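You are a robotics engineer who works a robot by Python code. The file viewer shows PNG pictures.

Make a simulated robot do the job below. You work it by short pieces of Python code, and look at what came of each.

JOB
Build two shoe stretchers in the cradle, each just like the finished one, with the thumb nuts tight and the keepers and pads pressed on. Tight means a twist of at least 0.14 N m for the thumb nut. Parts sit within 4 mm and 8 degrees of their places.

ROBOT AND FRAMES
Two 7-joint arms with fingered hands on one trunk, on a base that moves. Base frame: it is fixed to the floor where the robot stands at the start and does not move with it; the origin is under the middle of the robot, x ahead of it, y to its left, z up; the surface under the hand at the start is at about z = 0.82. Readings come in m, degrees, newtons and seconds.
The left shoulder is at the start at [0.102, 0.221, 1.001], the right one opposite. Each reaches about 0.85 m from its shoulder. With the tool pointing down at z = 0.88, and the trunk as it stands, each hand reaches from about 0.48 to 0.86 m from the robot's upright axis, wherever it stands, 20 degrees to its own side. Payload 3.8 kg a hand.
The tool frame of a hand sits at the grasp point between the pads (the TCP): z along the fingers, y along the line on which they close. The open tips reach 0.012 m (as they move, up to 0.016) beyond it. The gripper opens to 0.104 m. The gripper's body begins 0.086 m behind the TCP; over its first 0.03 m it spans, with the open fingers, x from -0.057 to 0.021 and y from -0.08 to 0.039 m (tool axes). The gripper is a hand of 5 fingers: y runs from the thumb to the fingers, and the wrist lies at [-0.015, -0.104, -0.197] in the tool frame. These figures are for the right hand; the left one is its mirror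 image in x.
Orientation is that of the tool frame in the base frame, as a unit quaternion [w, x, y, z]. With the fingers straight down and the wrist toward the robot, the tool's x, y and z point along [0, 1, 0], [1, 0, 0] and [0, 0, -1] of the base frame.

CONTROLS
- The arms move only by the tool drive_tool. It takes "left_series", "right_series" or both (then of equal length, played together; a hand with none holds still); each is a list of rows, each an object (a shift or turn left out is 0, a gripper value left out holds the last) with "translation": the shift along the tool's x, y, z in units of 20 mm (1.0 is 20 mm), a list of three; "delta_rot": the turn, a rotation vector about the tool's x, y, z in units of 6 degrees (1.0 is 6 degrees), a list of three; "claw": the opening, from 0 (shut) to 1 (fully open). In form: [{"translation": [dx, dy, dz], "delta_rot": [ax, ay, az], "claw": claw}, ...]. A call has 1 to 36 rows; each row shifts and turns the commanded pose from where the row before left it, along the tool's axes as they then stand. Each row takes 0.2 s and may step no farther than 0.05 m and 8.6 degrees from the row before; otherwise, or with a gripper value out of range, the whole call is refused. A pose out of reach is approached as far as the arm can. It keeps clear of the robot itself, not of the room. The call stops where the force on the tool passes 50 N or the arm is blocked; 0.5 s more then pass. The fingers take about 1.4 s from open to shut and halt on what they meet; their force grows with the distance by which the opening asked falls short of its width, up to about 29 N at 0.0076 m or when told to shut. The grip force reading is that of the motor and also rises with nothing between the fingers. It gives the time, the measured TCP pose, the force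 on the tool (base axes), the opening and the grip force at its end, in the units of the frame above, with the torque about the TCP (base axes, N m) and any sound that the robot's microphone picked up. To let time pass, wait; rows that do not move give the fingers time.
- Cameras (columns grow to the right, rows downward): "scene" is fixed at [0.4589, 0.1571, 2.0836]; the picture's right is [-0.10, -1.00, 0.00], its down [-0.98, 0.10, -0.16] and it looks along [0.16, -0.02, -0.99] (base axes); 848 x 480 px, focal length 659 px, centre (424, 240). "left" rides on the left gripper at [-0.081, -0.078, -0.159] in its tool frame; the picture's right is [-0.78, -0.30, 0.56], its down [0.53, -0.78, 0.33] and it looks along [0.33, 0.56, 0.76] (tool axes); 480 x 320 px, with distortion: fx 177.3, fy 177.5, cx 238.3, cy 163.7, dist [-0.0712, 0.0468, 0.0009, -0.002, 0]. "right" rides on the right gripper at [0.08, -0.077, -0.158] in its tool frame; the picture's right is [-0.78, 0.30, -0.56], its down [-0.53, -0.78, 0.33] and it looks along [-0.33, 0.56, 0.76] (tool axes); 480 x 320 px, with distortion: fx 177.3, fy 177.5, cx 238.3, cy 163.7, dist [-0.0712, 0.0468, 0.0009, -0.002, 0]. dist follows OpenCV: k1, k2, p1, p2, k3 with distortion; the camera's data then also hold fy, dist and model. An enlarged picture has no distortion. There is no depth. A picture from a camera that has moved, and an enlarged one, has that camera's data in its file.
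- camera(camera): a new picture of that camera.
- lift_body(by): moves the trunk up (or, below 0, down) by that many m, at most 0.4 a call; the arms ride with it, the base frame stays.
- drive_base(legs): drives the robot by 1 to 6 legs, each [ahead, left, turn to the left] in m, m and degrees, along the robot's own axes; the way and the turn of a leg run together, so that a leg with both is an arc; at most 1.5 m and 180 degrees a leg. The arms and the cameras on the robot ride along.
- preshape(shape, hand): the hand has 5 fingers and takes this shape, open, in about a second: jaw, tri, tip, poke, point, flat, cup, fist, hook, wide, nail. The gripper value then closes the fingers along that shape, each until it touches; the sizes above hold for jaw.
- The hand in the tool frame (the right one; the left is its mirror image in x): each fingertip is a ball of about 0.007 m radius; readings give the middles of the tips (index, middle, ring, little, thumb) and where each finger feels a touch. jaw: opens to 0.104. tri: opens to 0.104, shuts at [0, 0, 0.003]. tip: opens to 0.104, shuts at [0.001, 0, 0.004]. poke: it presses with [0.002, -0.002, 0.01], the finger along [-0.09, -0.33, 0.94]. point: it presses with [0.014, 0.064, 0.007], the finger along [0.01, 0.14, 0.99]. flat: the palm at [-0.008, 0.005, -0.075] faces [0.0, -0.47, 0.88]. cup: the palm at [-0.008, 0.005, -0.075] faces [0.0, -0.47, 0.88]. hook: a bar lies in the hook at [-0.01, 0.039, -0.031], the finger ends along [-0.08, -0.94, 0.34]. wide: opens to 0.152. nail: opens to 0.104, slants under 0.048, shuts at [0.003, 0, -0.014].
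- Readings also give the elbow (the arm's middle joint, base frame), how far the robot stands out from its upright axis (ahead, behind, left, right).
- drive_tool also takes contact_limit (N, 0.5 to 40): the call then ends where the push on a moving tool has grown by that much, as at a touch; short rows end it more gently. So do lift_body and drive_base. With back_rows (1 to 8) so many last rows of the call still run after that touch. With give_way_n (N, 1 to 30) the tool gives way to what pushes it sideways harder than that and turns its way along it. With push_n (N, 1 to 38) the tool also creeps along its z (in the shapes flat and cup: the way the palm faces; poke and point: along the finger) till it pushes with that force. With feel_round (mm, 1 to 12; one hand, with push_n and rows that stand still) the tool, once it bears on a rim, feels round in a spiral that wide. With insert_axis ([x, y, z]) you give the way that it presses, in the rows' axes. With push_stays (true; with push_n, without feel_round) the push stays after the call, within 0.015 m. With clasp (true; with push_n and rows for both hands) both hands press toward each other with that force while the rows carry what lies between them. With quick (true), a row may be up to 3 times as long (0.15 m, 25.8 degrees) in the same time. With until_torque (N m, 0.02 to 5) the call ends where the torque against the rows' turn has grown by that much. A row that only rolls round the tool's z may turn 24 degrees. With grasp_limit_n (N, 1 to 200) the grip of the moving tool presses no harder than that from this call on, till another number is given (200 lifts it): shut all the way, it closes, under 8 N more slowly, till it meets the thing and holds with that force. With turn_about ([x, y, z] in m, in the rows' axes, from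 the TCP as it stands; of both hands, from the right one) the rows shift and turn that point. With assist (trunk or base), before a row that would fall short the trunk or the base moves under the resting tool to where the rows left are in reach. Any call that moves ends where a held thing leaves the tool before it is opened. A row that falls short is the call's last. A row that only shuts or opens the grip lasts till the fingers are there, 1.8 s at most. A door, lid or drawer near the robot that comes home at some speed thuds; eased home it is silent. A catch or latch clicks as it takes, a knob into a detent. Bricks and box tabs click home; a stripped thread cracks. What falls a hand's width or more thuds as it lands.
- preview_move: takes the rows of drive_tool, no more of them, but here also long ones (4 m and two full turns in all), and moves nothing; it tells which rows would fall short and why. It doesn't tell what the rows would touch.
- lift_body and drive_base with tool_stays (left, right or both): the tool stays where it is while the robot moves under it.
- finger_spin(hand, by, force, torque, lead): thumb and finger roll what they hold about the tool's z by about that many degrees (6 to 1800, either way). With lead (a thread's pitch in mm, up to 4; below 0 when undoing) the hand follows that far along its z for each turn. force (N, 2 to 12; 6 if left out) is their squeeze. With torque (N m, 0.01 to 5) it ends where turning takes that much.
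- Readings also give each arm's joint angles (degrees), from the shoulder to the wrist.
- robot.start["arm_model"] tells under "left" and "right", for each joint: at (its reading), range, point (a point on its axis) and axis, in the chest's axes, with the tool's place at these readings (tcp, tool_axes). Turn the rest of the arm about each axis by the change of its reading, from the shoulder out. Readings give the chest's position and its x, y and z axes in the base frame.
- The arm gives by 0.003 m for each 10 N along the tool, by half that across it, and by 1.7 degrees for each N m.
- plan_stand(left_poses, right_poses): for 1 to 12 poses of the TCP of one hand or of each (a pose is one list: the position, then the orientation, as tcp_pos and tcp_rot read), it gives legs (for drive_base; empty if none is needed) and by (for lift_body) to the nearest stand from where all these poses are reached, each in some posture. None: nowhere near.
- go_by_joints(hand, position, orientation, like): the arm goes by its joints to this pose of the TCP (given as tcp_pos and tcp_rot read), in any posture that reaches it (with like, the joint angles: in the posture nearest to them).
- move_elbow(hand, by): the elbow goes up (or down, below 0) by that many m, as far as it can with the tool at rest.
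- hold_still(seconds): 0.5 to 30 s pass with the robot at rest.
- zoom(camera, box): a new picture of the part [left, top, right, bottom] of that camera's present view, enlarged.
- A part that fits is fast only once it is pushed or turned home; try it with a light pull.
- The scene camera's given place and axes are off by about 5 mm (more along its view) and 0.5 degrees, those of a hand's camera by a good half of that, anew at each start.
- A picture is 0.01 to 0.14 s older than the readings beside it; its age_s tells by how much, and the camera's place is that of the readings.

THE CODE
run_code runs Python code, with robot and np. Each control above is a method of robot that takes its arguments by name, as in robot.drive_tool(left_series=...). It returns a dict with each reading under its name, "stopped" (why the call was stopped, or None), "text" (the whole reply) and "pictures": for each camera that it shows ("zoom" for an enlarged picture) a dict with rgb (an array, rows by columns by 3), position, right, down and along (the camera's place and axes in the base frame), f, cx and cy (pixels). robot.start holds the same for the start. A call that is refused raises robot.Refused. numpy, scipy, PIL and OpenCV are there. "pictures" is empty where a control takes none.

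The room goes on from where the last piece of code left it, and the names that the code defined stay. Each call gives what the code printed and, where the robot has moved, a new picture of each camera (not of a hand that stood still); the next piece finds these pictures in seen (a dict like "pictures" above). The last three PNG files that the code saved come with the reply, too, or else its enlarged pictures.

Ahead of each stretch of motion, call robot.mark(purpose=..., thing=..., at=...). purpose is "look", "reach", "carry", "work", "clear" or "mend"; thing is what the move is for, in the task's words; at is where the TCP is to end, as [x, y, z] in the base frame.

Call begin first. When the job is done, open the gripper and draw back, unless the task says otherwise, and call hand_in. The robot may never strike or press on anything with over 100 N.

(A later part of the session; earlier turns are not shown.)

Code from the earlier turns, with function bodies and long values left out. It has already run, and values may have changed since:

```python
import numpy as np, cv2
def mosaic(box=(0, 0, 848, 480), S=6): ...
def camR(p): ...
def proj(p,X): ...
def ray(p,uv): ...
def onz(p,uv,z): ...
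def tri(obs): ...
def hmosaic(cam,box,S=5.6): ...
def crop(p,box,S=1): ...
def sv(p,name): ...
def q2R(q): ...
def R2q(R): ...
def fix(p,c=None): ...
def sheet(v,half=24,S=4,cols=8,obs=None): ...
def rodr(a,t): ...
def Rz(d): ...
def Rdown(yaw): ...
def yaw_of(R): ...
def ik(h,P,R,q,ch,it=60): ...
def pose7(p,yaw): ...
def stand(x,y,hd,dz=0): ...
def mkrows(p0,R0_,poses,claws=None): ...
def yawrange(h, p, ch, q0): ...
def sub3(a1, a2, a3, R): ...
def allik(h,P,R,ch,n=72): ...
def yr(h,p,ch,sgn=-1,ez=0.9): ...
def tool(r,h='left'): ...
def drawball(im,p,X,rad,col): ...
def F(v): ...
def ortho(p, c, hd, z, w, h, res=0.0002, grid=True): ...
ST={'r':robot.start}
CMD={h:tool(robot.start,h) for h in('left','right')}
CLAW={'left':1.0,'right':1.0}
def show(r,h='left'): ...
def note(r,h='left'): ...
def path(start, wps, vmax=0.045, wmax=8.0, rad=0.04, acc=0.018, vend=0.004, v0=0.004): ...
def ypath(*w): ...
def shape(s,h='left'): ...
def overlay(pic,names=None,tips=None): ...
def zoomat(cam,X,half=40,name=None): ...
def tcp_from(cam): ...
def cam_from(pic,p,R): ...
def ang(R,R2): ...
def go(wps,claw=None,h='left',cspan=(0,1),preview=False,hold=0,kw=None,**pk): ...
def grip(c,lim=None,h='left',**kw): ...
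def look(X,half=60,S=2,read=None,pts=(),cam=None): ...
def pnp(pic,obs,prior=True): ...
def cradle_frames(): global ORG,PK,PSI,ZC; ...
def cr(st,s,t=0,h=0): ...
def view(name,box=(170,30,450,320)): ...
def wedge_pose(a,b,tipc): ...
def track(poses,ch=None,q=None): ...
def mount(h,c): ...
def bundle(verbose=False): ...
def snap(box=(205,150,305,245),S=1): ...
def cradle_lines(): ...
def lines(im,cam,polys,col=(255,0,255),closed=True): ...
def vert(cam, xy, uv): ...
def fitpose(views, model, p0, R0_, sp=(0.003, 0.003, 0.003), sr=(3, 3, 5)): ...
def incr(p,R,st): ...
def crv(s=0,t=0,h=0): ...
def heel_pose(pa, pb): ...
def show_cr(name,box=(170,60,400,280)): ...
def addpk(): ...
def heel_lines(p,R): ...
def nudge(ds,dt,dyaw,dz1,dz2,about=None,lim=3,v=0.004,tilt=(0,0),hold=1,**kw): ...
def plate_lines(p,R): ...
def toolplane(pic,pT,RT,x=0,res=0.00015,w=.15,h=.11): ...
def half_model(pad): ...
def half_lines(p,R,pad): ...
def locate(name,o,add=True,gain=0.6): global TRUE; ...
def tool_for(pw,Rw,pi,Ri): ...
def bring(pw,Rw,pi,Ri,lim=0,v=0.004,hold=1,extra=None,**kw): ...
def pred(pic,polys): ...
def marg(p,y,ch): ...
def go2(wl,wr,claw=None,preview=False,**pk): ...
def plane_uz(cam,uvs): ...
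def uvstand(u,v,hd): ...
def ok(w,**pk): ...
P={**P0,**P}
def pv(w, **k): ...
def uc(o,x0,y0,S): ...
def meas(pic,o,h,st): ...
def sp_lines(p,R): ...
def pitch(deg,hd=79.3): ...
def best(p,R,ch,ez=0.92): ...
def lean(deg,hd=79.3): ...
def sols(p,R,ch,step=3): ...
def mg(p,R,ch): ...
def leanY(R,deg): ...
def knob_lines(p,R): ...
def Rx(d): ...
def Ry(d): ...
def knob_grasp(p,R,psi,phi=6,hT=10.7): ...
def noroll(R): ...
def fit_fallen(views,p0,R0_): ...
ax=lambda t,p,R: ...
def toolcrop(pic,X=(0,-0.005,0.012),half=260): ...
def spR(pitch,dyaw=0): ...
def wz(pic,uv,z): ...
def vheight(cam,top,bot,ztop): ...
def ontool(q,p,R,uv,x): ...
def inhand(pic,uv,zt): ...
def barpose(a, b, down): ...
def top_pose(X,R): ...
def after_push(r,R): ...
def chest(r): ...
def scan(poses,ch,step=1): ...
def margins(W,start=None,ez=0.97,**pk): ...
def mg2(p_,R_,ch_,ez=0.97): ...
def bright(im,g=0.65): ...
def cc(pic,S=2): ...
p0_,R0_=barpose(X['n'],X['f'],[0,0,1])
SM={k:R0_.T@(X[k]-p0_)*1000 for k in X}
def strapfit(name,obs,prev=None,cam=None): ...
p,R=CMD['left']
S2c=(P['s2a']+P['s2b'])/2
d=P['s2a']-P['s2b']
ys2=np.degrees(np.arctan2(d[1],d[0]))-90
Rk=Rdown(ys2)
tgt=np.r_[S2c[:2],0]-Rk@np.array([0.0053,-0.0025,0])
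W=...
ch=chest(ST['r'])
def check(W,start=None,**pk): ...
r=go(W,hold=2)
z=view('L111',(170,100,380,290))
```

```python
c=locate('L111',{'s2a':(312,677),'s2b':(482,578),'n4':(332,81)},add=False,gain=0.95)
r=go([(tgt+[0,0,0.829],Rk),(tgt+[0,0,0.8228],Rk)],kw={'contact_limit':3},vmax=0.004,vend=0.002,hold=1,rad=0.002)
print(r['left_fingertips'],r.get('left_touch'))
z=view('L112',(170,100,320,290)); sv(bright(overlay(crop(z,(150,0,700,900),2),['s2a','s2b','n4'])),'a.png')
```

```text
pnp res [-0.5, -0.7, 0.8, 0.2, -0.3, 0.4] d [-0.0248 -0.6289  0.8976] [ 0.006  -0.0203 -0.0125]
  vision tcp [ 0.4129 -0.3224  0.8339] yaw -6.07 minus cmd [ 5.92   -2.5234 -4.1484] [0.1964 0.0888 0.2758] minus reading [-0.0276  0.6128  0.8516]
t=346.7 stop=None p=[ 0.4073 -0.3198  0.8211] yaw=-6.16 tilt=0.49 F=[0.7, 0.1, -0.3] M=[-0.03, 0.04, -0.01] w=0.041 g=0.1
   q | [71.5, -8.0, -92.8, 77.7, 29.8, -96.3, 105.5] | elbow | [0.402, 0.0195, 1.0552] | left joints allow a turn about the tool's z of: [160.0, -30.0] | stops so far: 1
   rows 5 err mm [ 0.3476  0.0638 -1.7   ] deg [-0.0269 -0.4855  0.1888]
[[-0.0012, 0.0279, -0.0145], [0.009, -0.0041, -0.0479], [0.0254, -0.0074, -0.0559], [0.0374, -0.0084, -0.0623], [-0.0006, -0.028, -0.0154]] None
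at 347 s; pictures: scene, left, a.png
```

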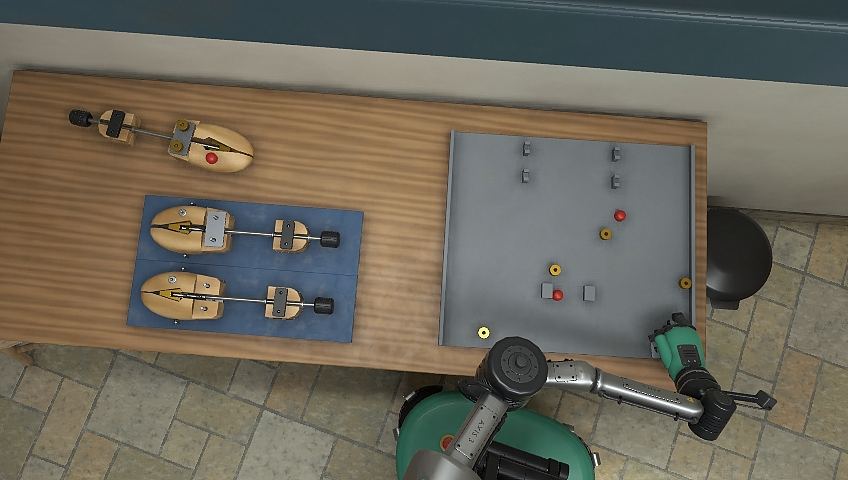

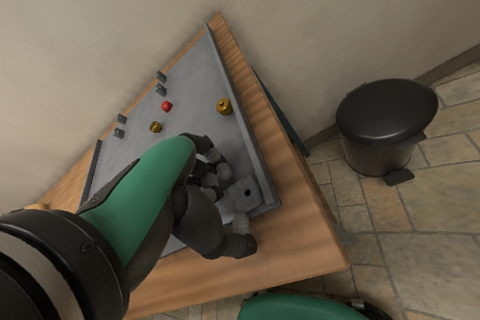

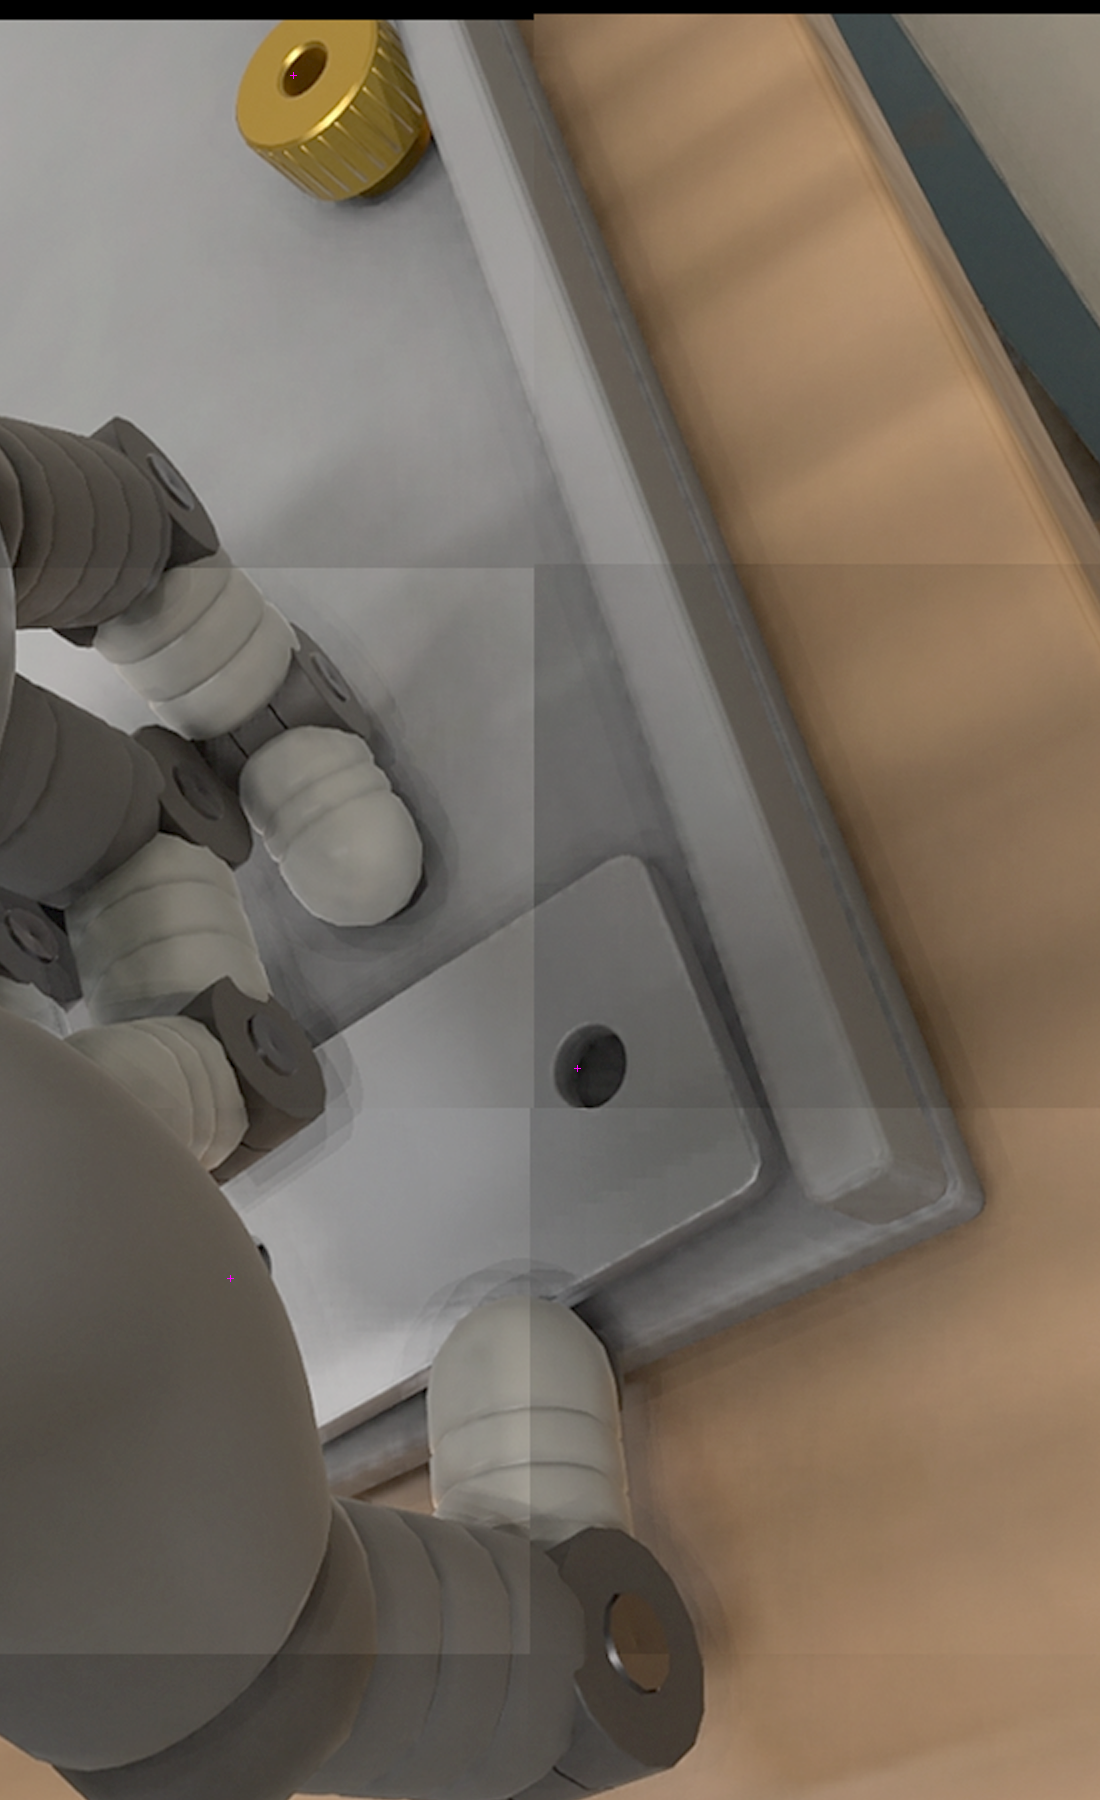

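```python
o=uc({'s2b':(590,1066),'n4':(304,68)},150,0,2)
_,RS2=barpose(P['s2b'],P['s2a'],[0,0,-1])
P['s2c1']=S2c+RS2@SM['c1']/1000; P['s2c2']=S2c+RS2@SM['c2']/1000
o.update(uc({'s2c1':(760,1168),'s2c2':(640,857)},150,0,2))
c=locate('L112',o,add=False,gain=0.0)
print('strap in hand',TRUE[1].T@(S2c-TRUE[0])*1000)
```

```text
pnp res [1.0, -0.3, -0.0, 0.4, 0.1, 0.4, -1.5, -0.4] d [-1.1273  0.3445  0.8058] [-0.0327 -0.0323 -0.0277]
  vision tcp [ 0.4076 -0.3199  0.8215] yaw -6.08 minus cmd [ 0.6645 -0.0639 -1.2744] [ 0.1523 -0.4792  0.2712] minus reading [ 0.3169 -0.1277  0.4256]
strap in hand [  5.3421  -3.0583 -10.4804]
at 347 s; pictures: none, as the robot has not moved
```

```python
p,R=CMD['left']
r=robot.drive_tool(left_series=[{'claw':0.0},{},{},{}],grasp_limit_n=6.5); CLAW['left']=0.0; note(r); print(r['left_fingertips'],r.get('left_touch'))
z=view('L113',(190,130,270,270)); sv(bright(crop(z,(0,150,500,750),2.5)['rgb']),'b.png')
t=r.get('left_touch')
if t and t[0] and t[4] and r['left_gripper_width']>0.026 and r['left_grasp_force']>5:
    robot.mark(purpose='carry',thing='strap',at=cr('N',0,0.5,40).tolist())
    r=go([(p+[0,0,0.012],R),(p+[0.012,0.008,0.022],R)],vmax=0.008,acc=0.006,hold=1,rad=0.006); print(r['left_fingertips'],r.get('left_touch'))
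    z=view('L114',(190,130,270,270)); sv(bright(crop(z,(0,150,500,750),2.5)['rgb']),'a.png')
```

```text
t=348.0 stop=None p=[ 0.4079 -0.3201  0.8221] yaw=-6.16 tilt=0.41 F=[0.0, 0.6, 1.2] M=[-0.01, 0.03, -0.02] w=0.0285 g=6.7
   q | [71.5, -8.0, -92.8, 77.8, 29.8, -96.4, 105.5] | elbow | [0.402, 0.0195, 1.0552] | left_mean force: [-0.03, -0.16, 0.83] | left_touch: [[-0.0002, 0.0159, -0.0089], -, -, -, [0.0, -0.0178, -0.0084]] | right_mean force: [-0.09, 0.03, -0.17] | left joints allow a turn about the tool's z of: [160.0, -30.0] | stops so far: 1
[[-0.0021, 0.0204, -0.0144], [0.0087, -0.0042, -0.0517], [0.0247, -0.007, -0.0597], [0.0368, -0.0078, -0.0657], [-0.0021, -0.024, -0.0144]] [[-0.0002, 0.0159, -0.0089], None, None, None, [0.0, -0.0178, -0.0084]]
t=349.4 stop=None p=[ 0.4205 -0.3136  0.8437] yaw=-6.00 tilt=0.57 F=[-0.1, 0.3, -0.6] M=[0.0, 0.03, -0.01] w=0.0265 g=6.2
   q | [74.1, -5.4, -91.5, 81.2, 32.0, -97.8, 104.7] | elbow | [0.413, 0.0262, 1.0659] | left_touch: [[0.0011, 0.0152, -0.0074], -, -, -, [0.0006, -0.0174, -0.0073]] | left joints allow a turn about the tool's z of: [170.0, -40.0] | stops so far: 1
   rows 6 err mm [ 1.5476 -1.7362 -1.1   ] deg [-0.1123 -0.5619  0.3507]
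[[-0.0017, 0.0202, -0.0133], [0.0088, -0.0031, -0.0575], [0.0256, -0.0046, -0.065], [0.0373, -0.0064, -0.0709], [-0.0023, -0.0242, -0.0135]] [[0.0011, 0.0152, -0.0074], None, None, None, [0.0006, -0.0174, -0.0073]]
at 349 s; pictures: scene, left, b.png, a.png
```

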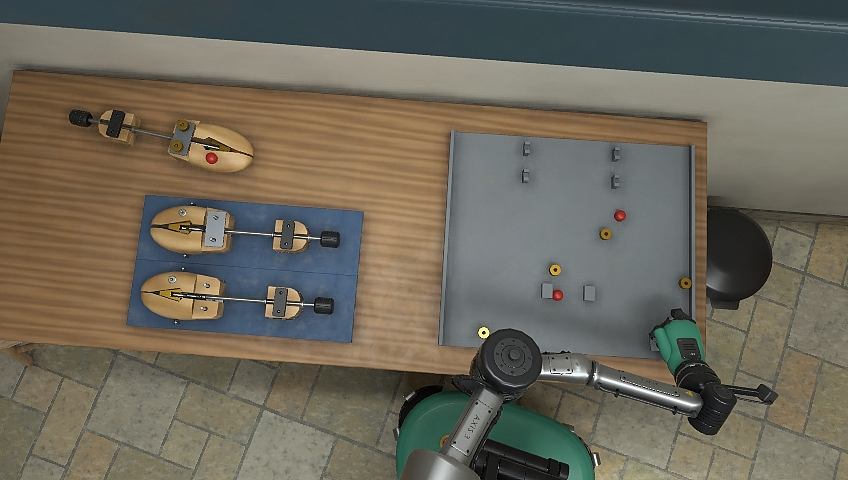

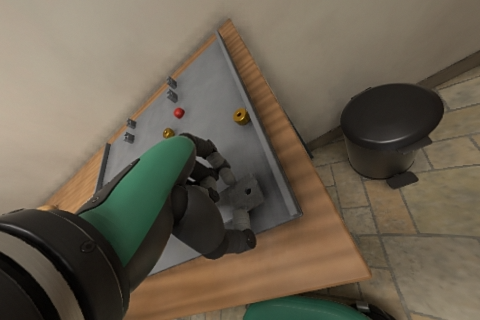

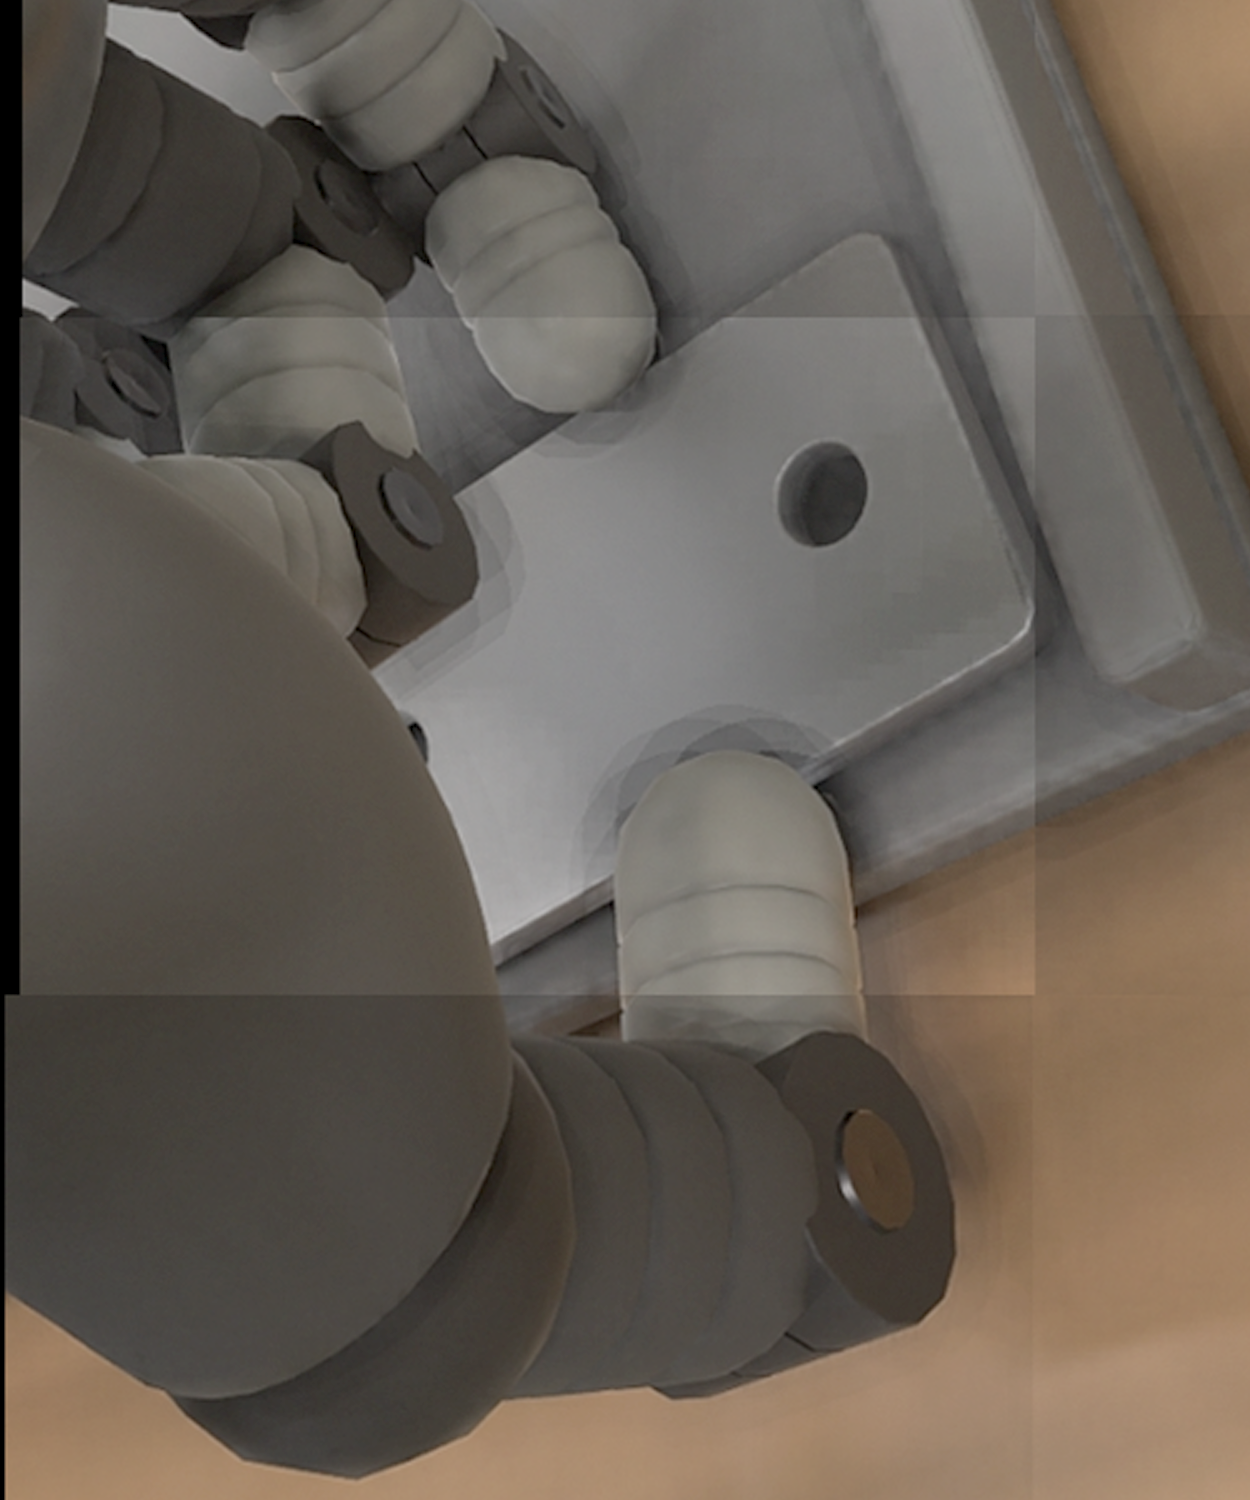

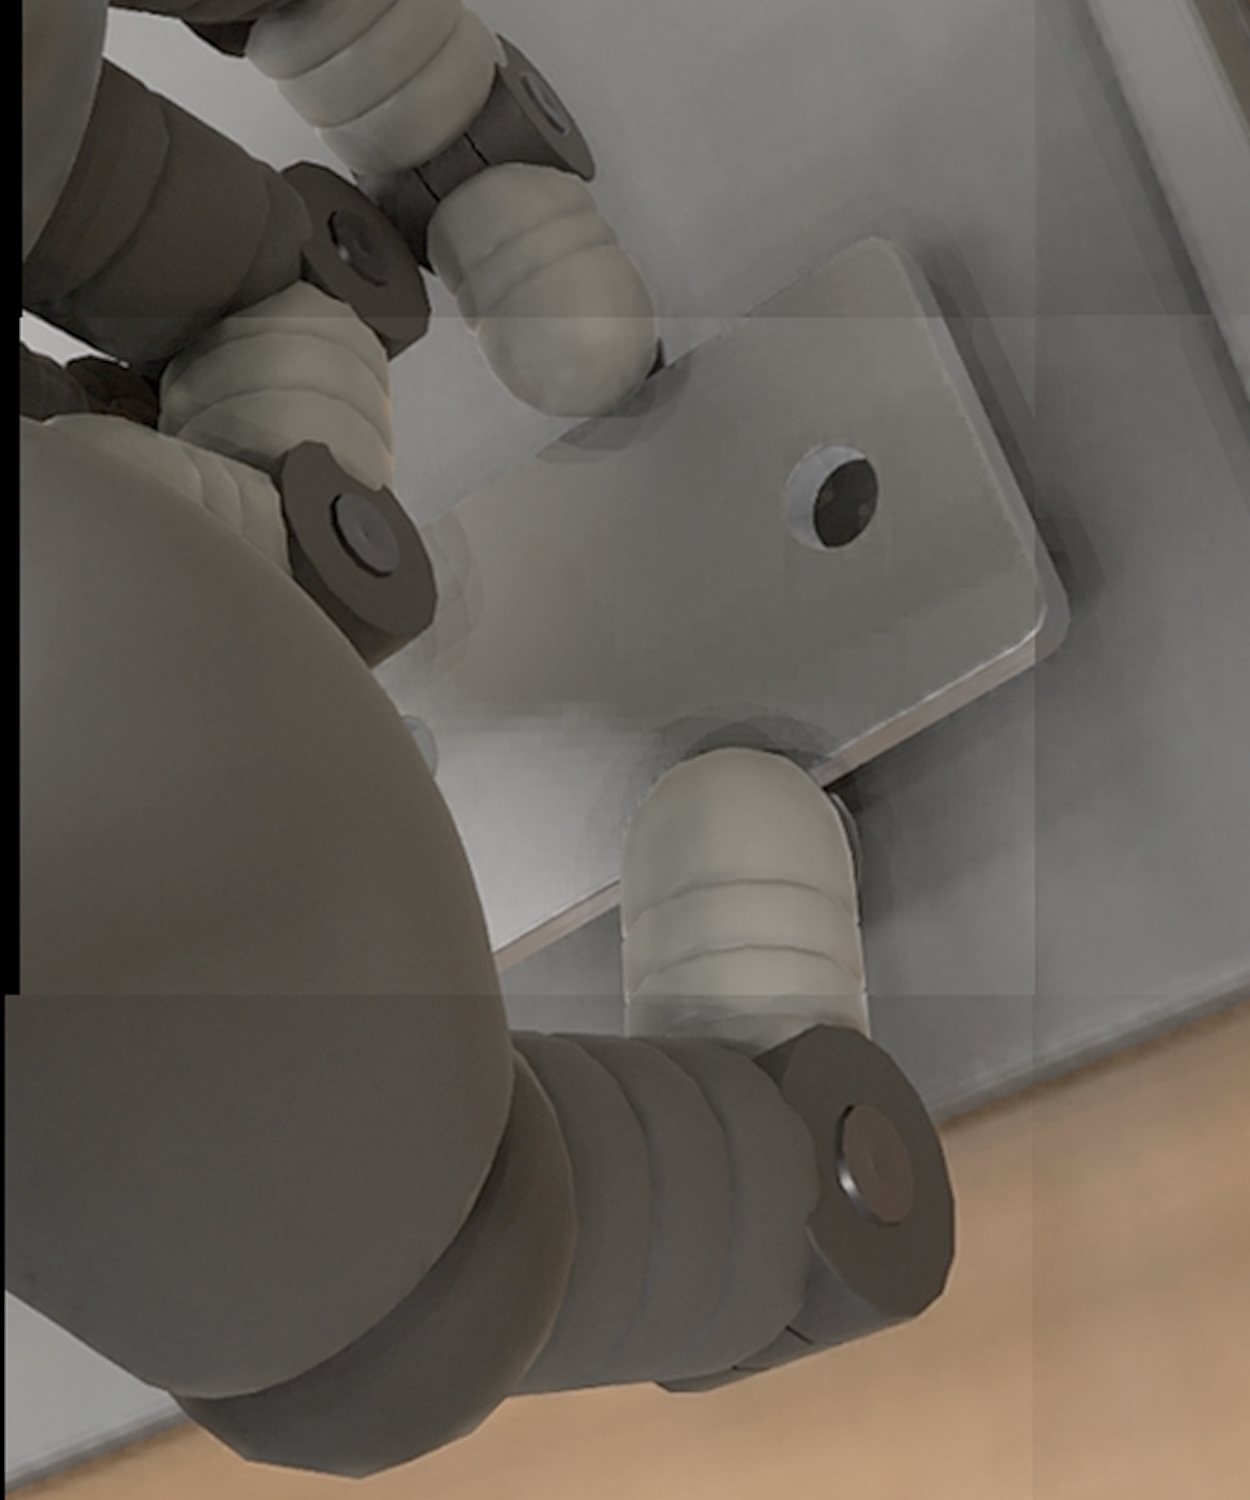

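```python
pis,Ris,_,_=strapfit('L114',uc({'n':(831,496),'c1':(1046,615),'c2':(888,238),'fe':(437,748)},0,150,2.5),(np.array([.0054,-.0015,-.0088]),R0_))
pS=(P['sNl']+P['sNr'])/2; _,RS=barpose(P['sNr']*[1,1,0],P['sNl']*[1,1,0],[0,0,-1]); print(incr(pS,RS@Rz(180),'N'))
tp,tR=tool_for(pS+[0.002,0,0.012],RS,pis,Ris@Rx(-1.5)); print(tp,yaw_of(tR))
p,R=CMD['left']
W=[(np.array([0.47,-0.25,0.868]),Rdown(-4)),(np.array([0.60,-0.02,0.872]),Rdown(15)),(np.array([0.625,0.26,0.898]),Rdown(55)),(tp+crv(-50,0,5),tR),(tp,tR)]
if check(W,vmax=0.04,acc=0.008)>10 and ok(W,vmax=0.04,acc=0.008):
    r=go(W,vmax=0.04,acc=0.008,hold=2); print(r['left_fingertips'],r.get('left_touch'))
    z=view('L115',(170,70,380,290)); sv(overlay(z),'a.png'); sv(bright(crop(z,(240,420,720,900),3.2)['rgb']),'b.png')
```

```text
fit res [1.1, -0.7, -0.5, 0.6, -0.1, -0.4, -0.4, 0.5]
  shift [-1.1536  0.4136 -0.6642] turn [0.6358 0.322  1.0897] sd [0.41 0.32 0.67] [0.64 0.99 0.33]
in hand [ 5.6913 -2.6971 -8.1479] [-0.6047 -0.3932  1.084 ]
(array([-0.05,  0.62, 57.  ]), array([ 0.  ,  0.  , -0.18]))
[0.5998 0.5273 0.9006] 78.798578351121
margins [19, 21, 24, 27, 32, 31, 30, 30, 30, 30, 28, 26, 24, 22, 21, 21, 22, 21, 24, 24, 26, 28, 31, 34, 35, 35, 35] lowest elbow 0.893
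27 rows: every row is in reach
t=355.3 stop=None p=[0.5972 0.5269 0.9006] yaw=78.76 tilt=2.52 F=[0.5, -0.2, -0.6] M=[0.0, 0.01, 0.0] w=0.0262 g=6.2
   q | [70.1, 112.3, -86.0, 102.6, 55.9, -72.9, 108.0] | elbow | [0.2505, 0.4753, 1.2135] | left_mean force: [-0.05, 0.23, -0.57] | left_touch: [[0.0022, 0.0161, -0.0075], -, -, -, [0.0025, -0.0177, -0.006]] | right_mean force: [0.18, 0.41, -0.49] | left joints allow a turn about the tool's z of: [60.0, -110.0] | stops so far: 1
   rows 29 err mm [-2.6058 -0.4342 -0.016 ] deg [-0.1156 -0.3766 -0.0434]
[[-0.0017, 0.0202, -0.0133], [0.0088, -0.0031, -0.0575], [0.025, -0.0045, -0.0656], [0.0373, -0.0064, -0.0709], [-0.0023, -0.0242, -0.0135]] [[0.0022, 0.0161, -0.0075], None, None, None, [0.0025, -0.0177, -0.006]]
at 355 s; pictures: scene, left, a.png, b.png
```

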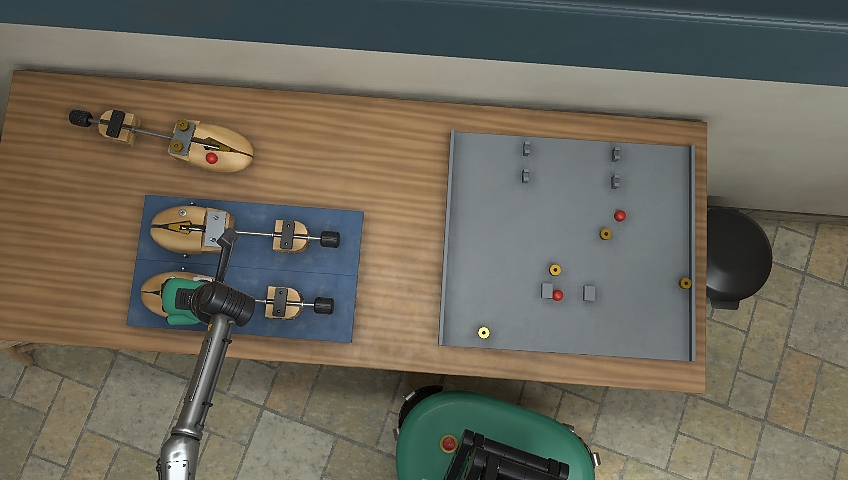

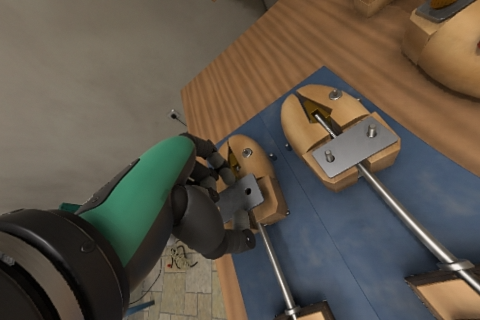

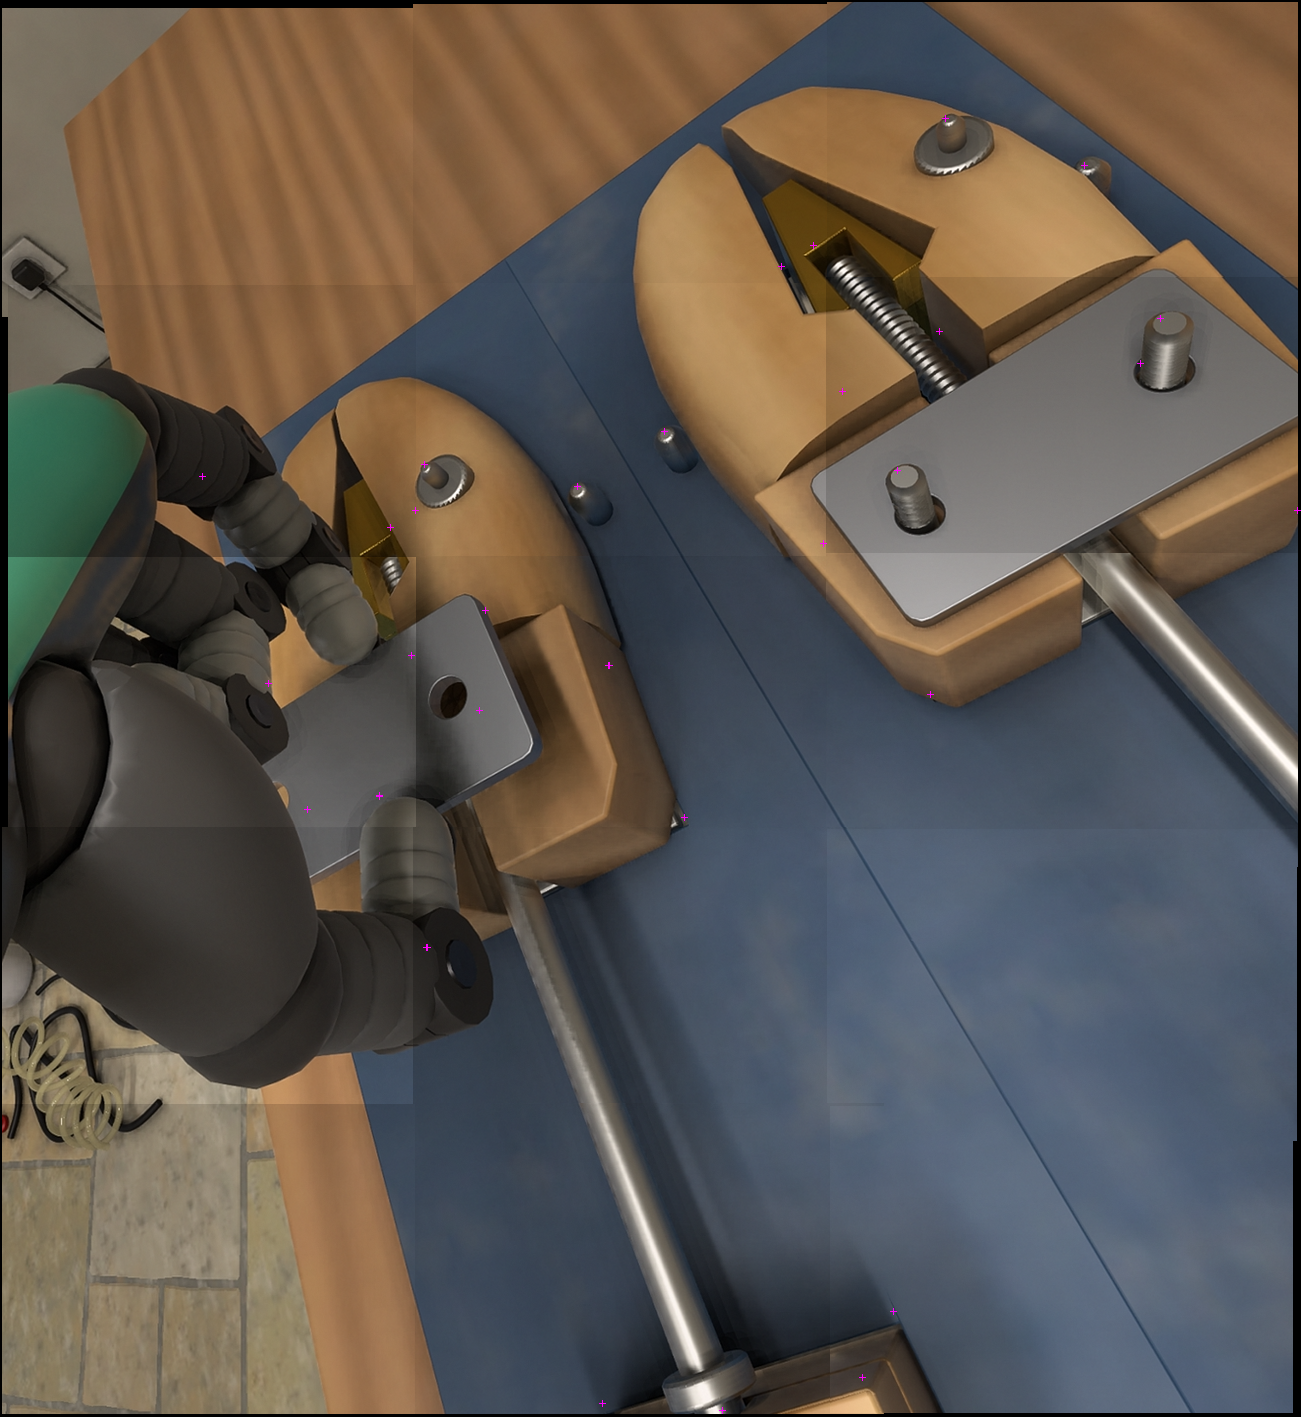

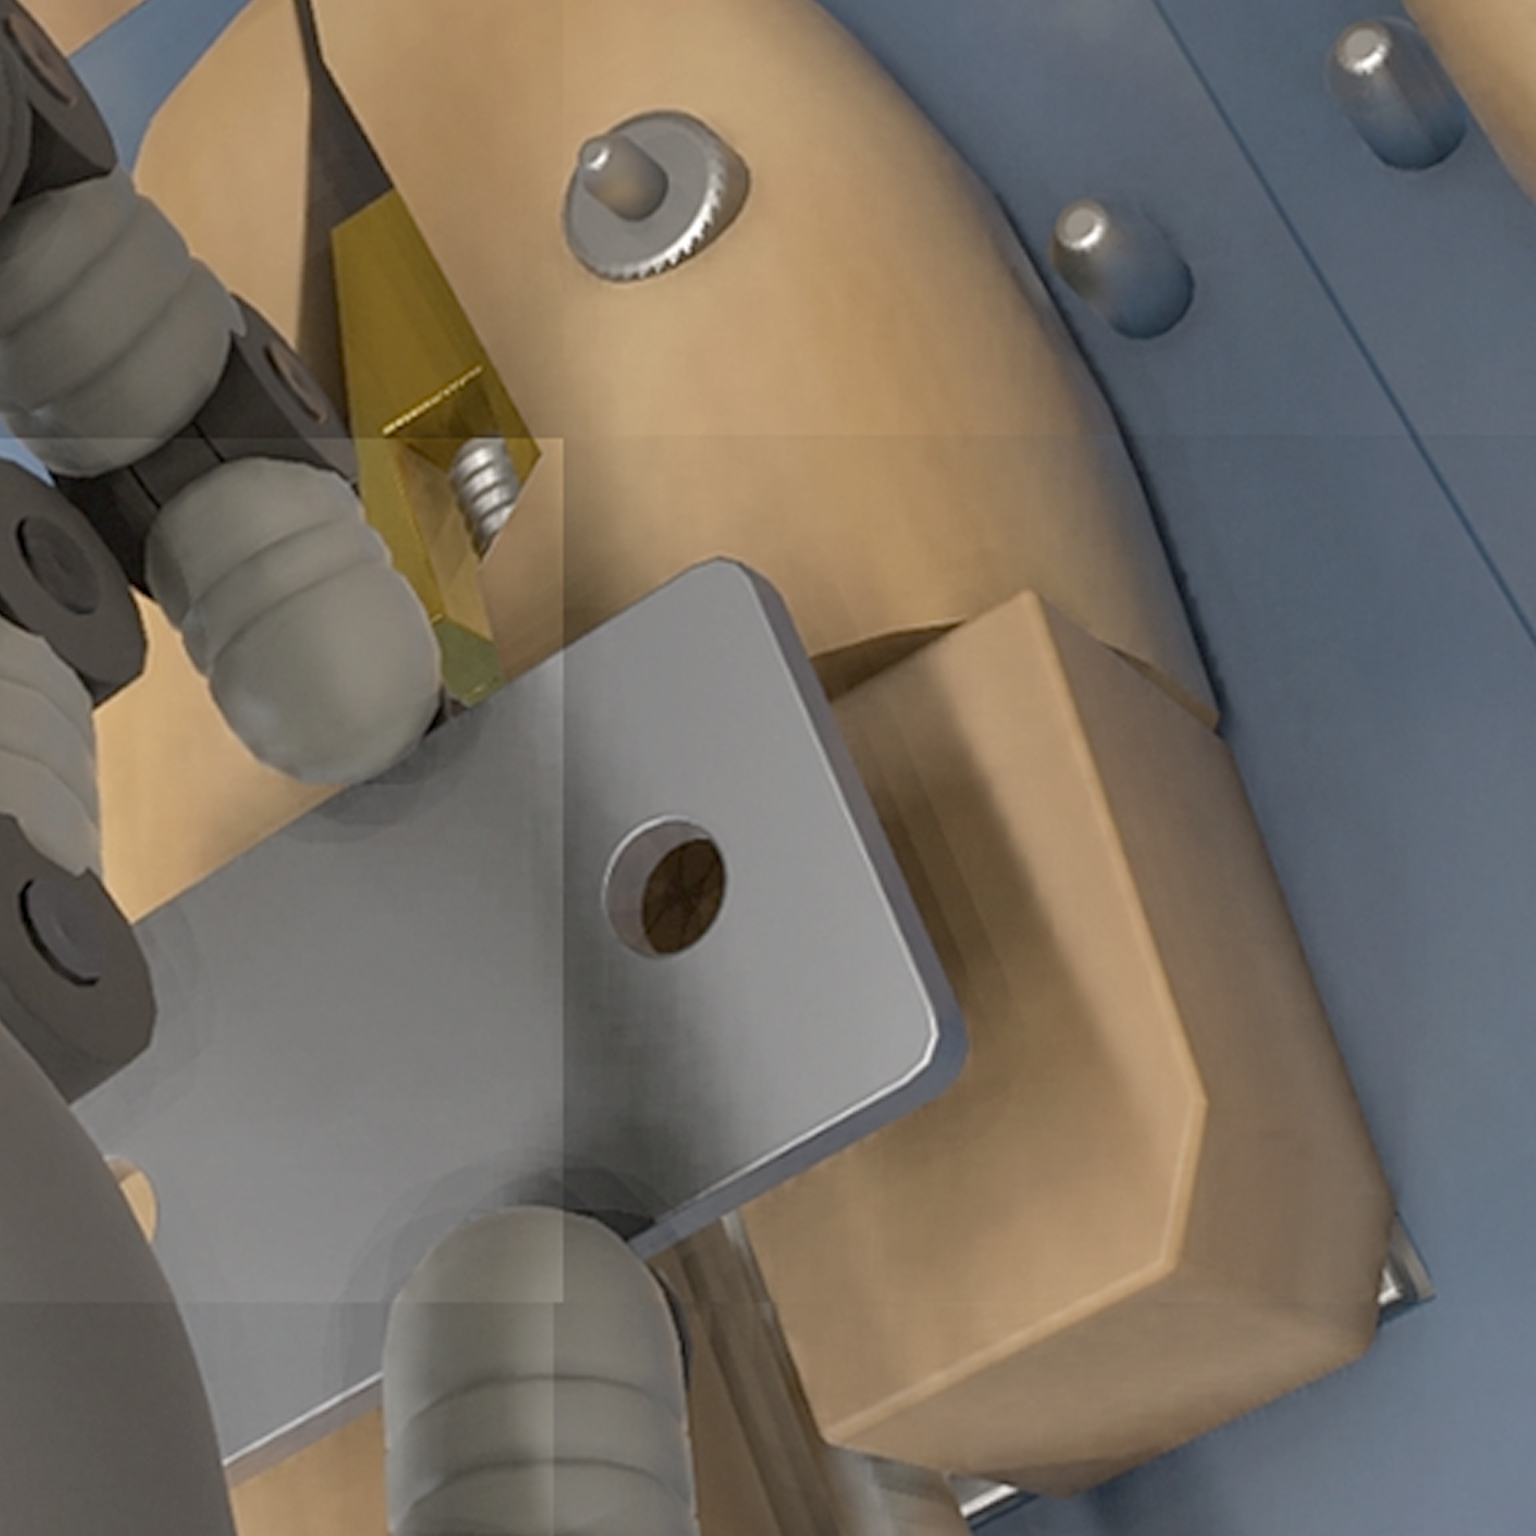

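```python
o=uc({'padN':(595,153),'post2':(1079,222),'post1':(1362,44),'Np1':(1435,1297)},240,420,3.2)
o.update({'sFl':(905,473),'sFr':(1169,324),'padF':(949,119),'Nh0':(898,1322)})
c=locate('L115',o,add=False,gain=0.0)
pis,Ris,pw,Rw=strapfit('L115',uc({'n':(665,886),'c1':(938,1036),'c2':(738,561),'fe':(158,1208)},240,420,3.2),(pis,Ris),cam=c)
print(incr(pw,Rw@Rz(180),'N'),incr(pS,RS@Rz(180),'N'))
pc,Rc=CMD['left']; pi5=Rc.T@(pw-pc); Ri5=Rc.T@Rw
W=[tool_for(pS+[0,0,0.008],RS,pi5,Ri5),tool_for(pS+[0,0,0.0045],RS,pi5,Ri5)]
if np.linalg.norm((pw-pS)[:2])<0.005:
    r=go(W,vmax=0.003,wmax=1.5,rad=0.001,hold=2,v0=0.002,vend=0.002); print(r.get('left_touch'))
    z=view('L116',(170,70,330,290)); sv(bright(overlay(crop(z,(240,420,720,900),3.2),['sNr','sNl','padN','post2','Np1'])),'a.png')
```

```text
pnp res [-0.8, -0.5, 2.0, 0.6, 1.0, 0.6, -1.5, -2.4, -2.3, 1.9, -0.1, -1.7, 0.8, 0.5, 0.8, 0.2] d [-0.4024 -0.885   1.4805] [-0.0164  0.0782 -0.0127]
  vision tcp [0.5973 0.5271 0.8991] yaw 78.85 minus cmd [-2.539  -0.2615 -1.4961] [-0.1972 -0.3291  0.0465] minus reading [ 0.0668  0.1727 -1.4801]
fit res [0.9, -0.6, -0.5, 0.5, 0.0, -0.5, -0.4, 0.6]
  shift [ 0.5261  1.9427 -0.5273] turn [-0.4722  0.7862  0.294 ] sd [0.26 0.42 0.67] [0.99 0.65 0.33]
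in hand [ 5.5741 -0.6918 -7.6056] [-1.2832 -0.9991  1.4   ]
(array([ 1.62,  1.  , 66.94]), array([-1.18,  0.74,  0.17])) (array([-0.05,  0.62, 57.  ]), array([ 0.  ,  0.  , -0.18]))
t=356.4 stop=None p=[0.5977 0.5251 0.8938] yaw=78.76 tilt=1.70 F=[0.5, -0.1, -0.8] M=[-0.03, 0.02, -0.01] w=0.0262 g=6.3
   q | [69.4, 110.8, -86.0, 102.1, 55.0, -74.1, 108.6] | elbow | [0.2551, 0.4746, 1.2126] | left_mean force: [0.3, -0.07, -0.86] | left_touch: [[0.0017, 0.016, -0.0066], -, -, -, [0.0023, -0.0181, -0.0062]] | right_mean force: [0.5, -0.07, -0.29] | left joints allow a turn about the tool's z of: [60.0, -110.0] | stops so far: 1
   rows 5 err mm [-2.0565 -0.5772 -1.2193] deg [ 0.0902 -0.2434  0.328 ]
[[0.0017, 0.016, -0.0066], None, None, None, [0.0023, -0.0181, -0.0062]]
at 356 s; pictures: scene, left, a.png
```

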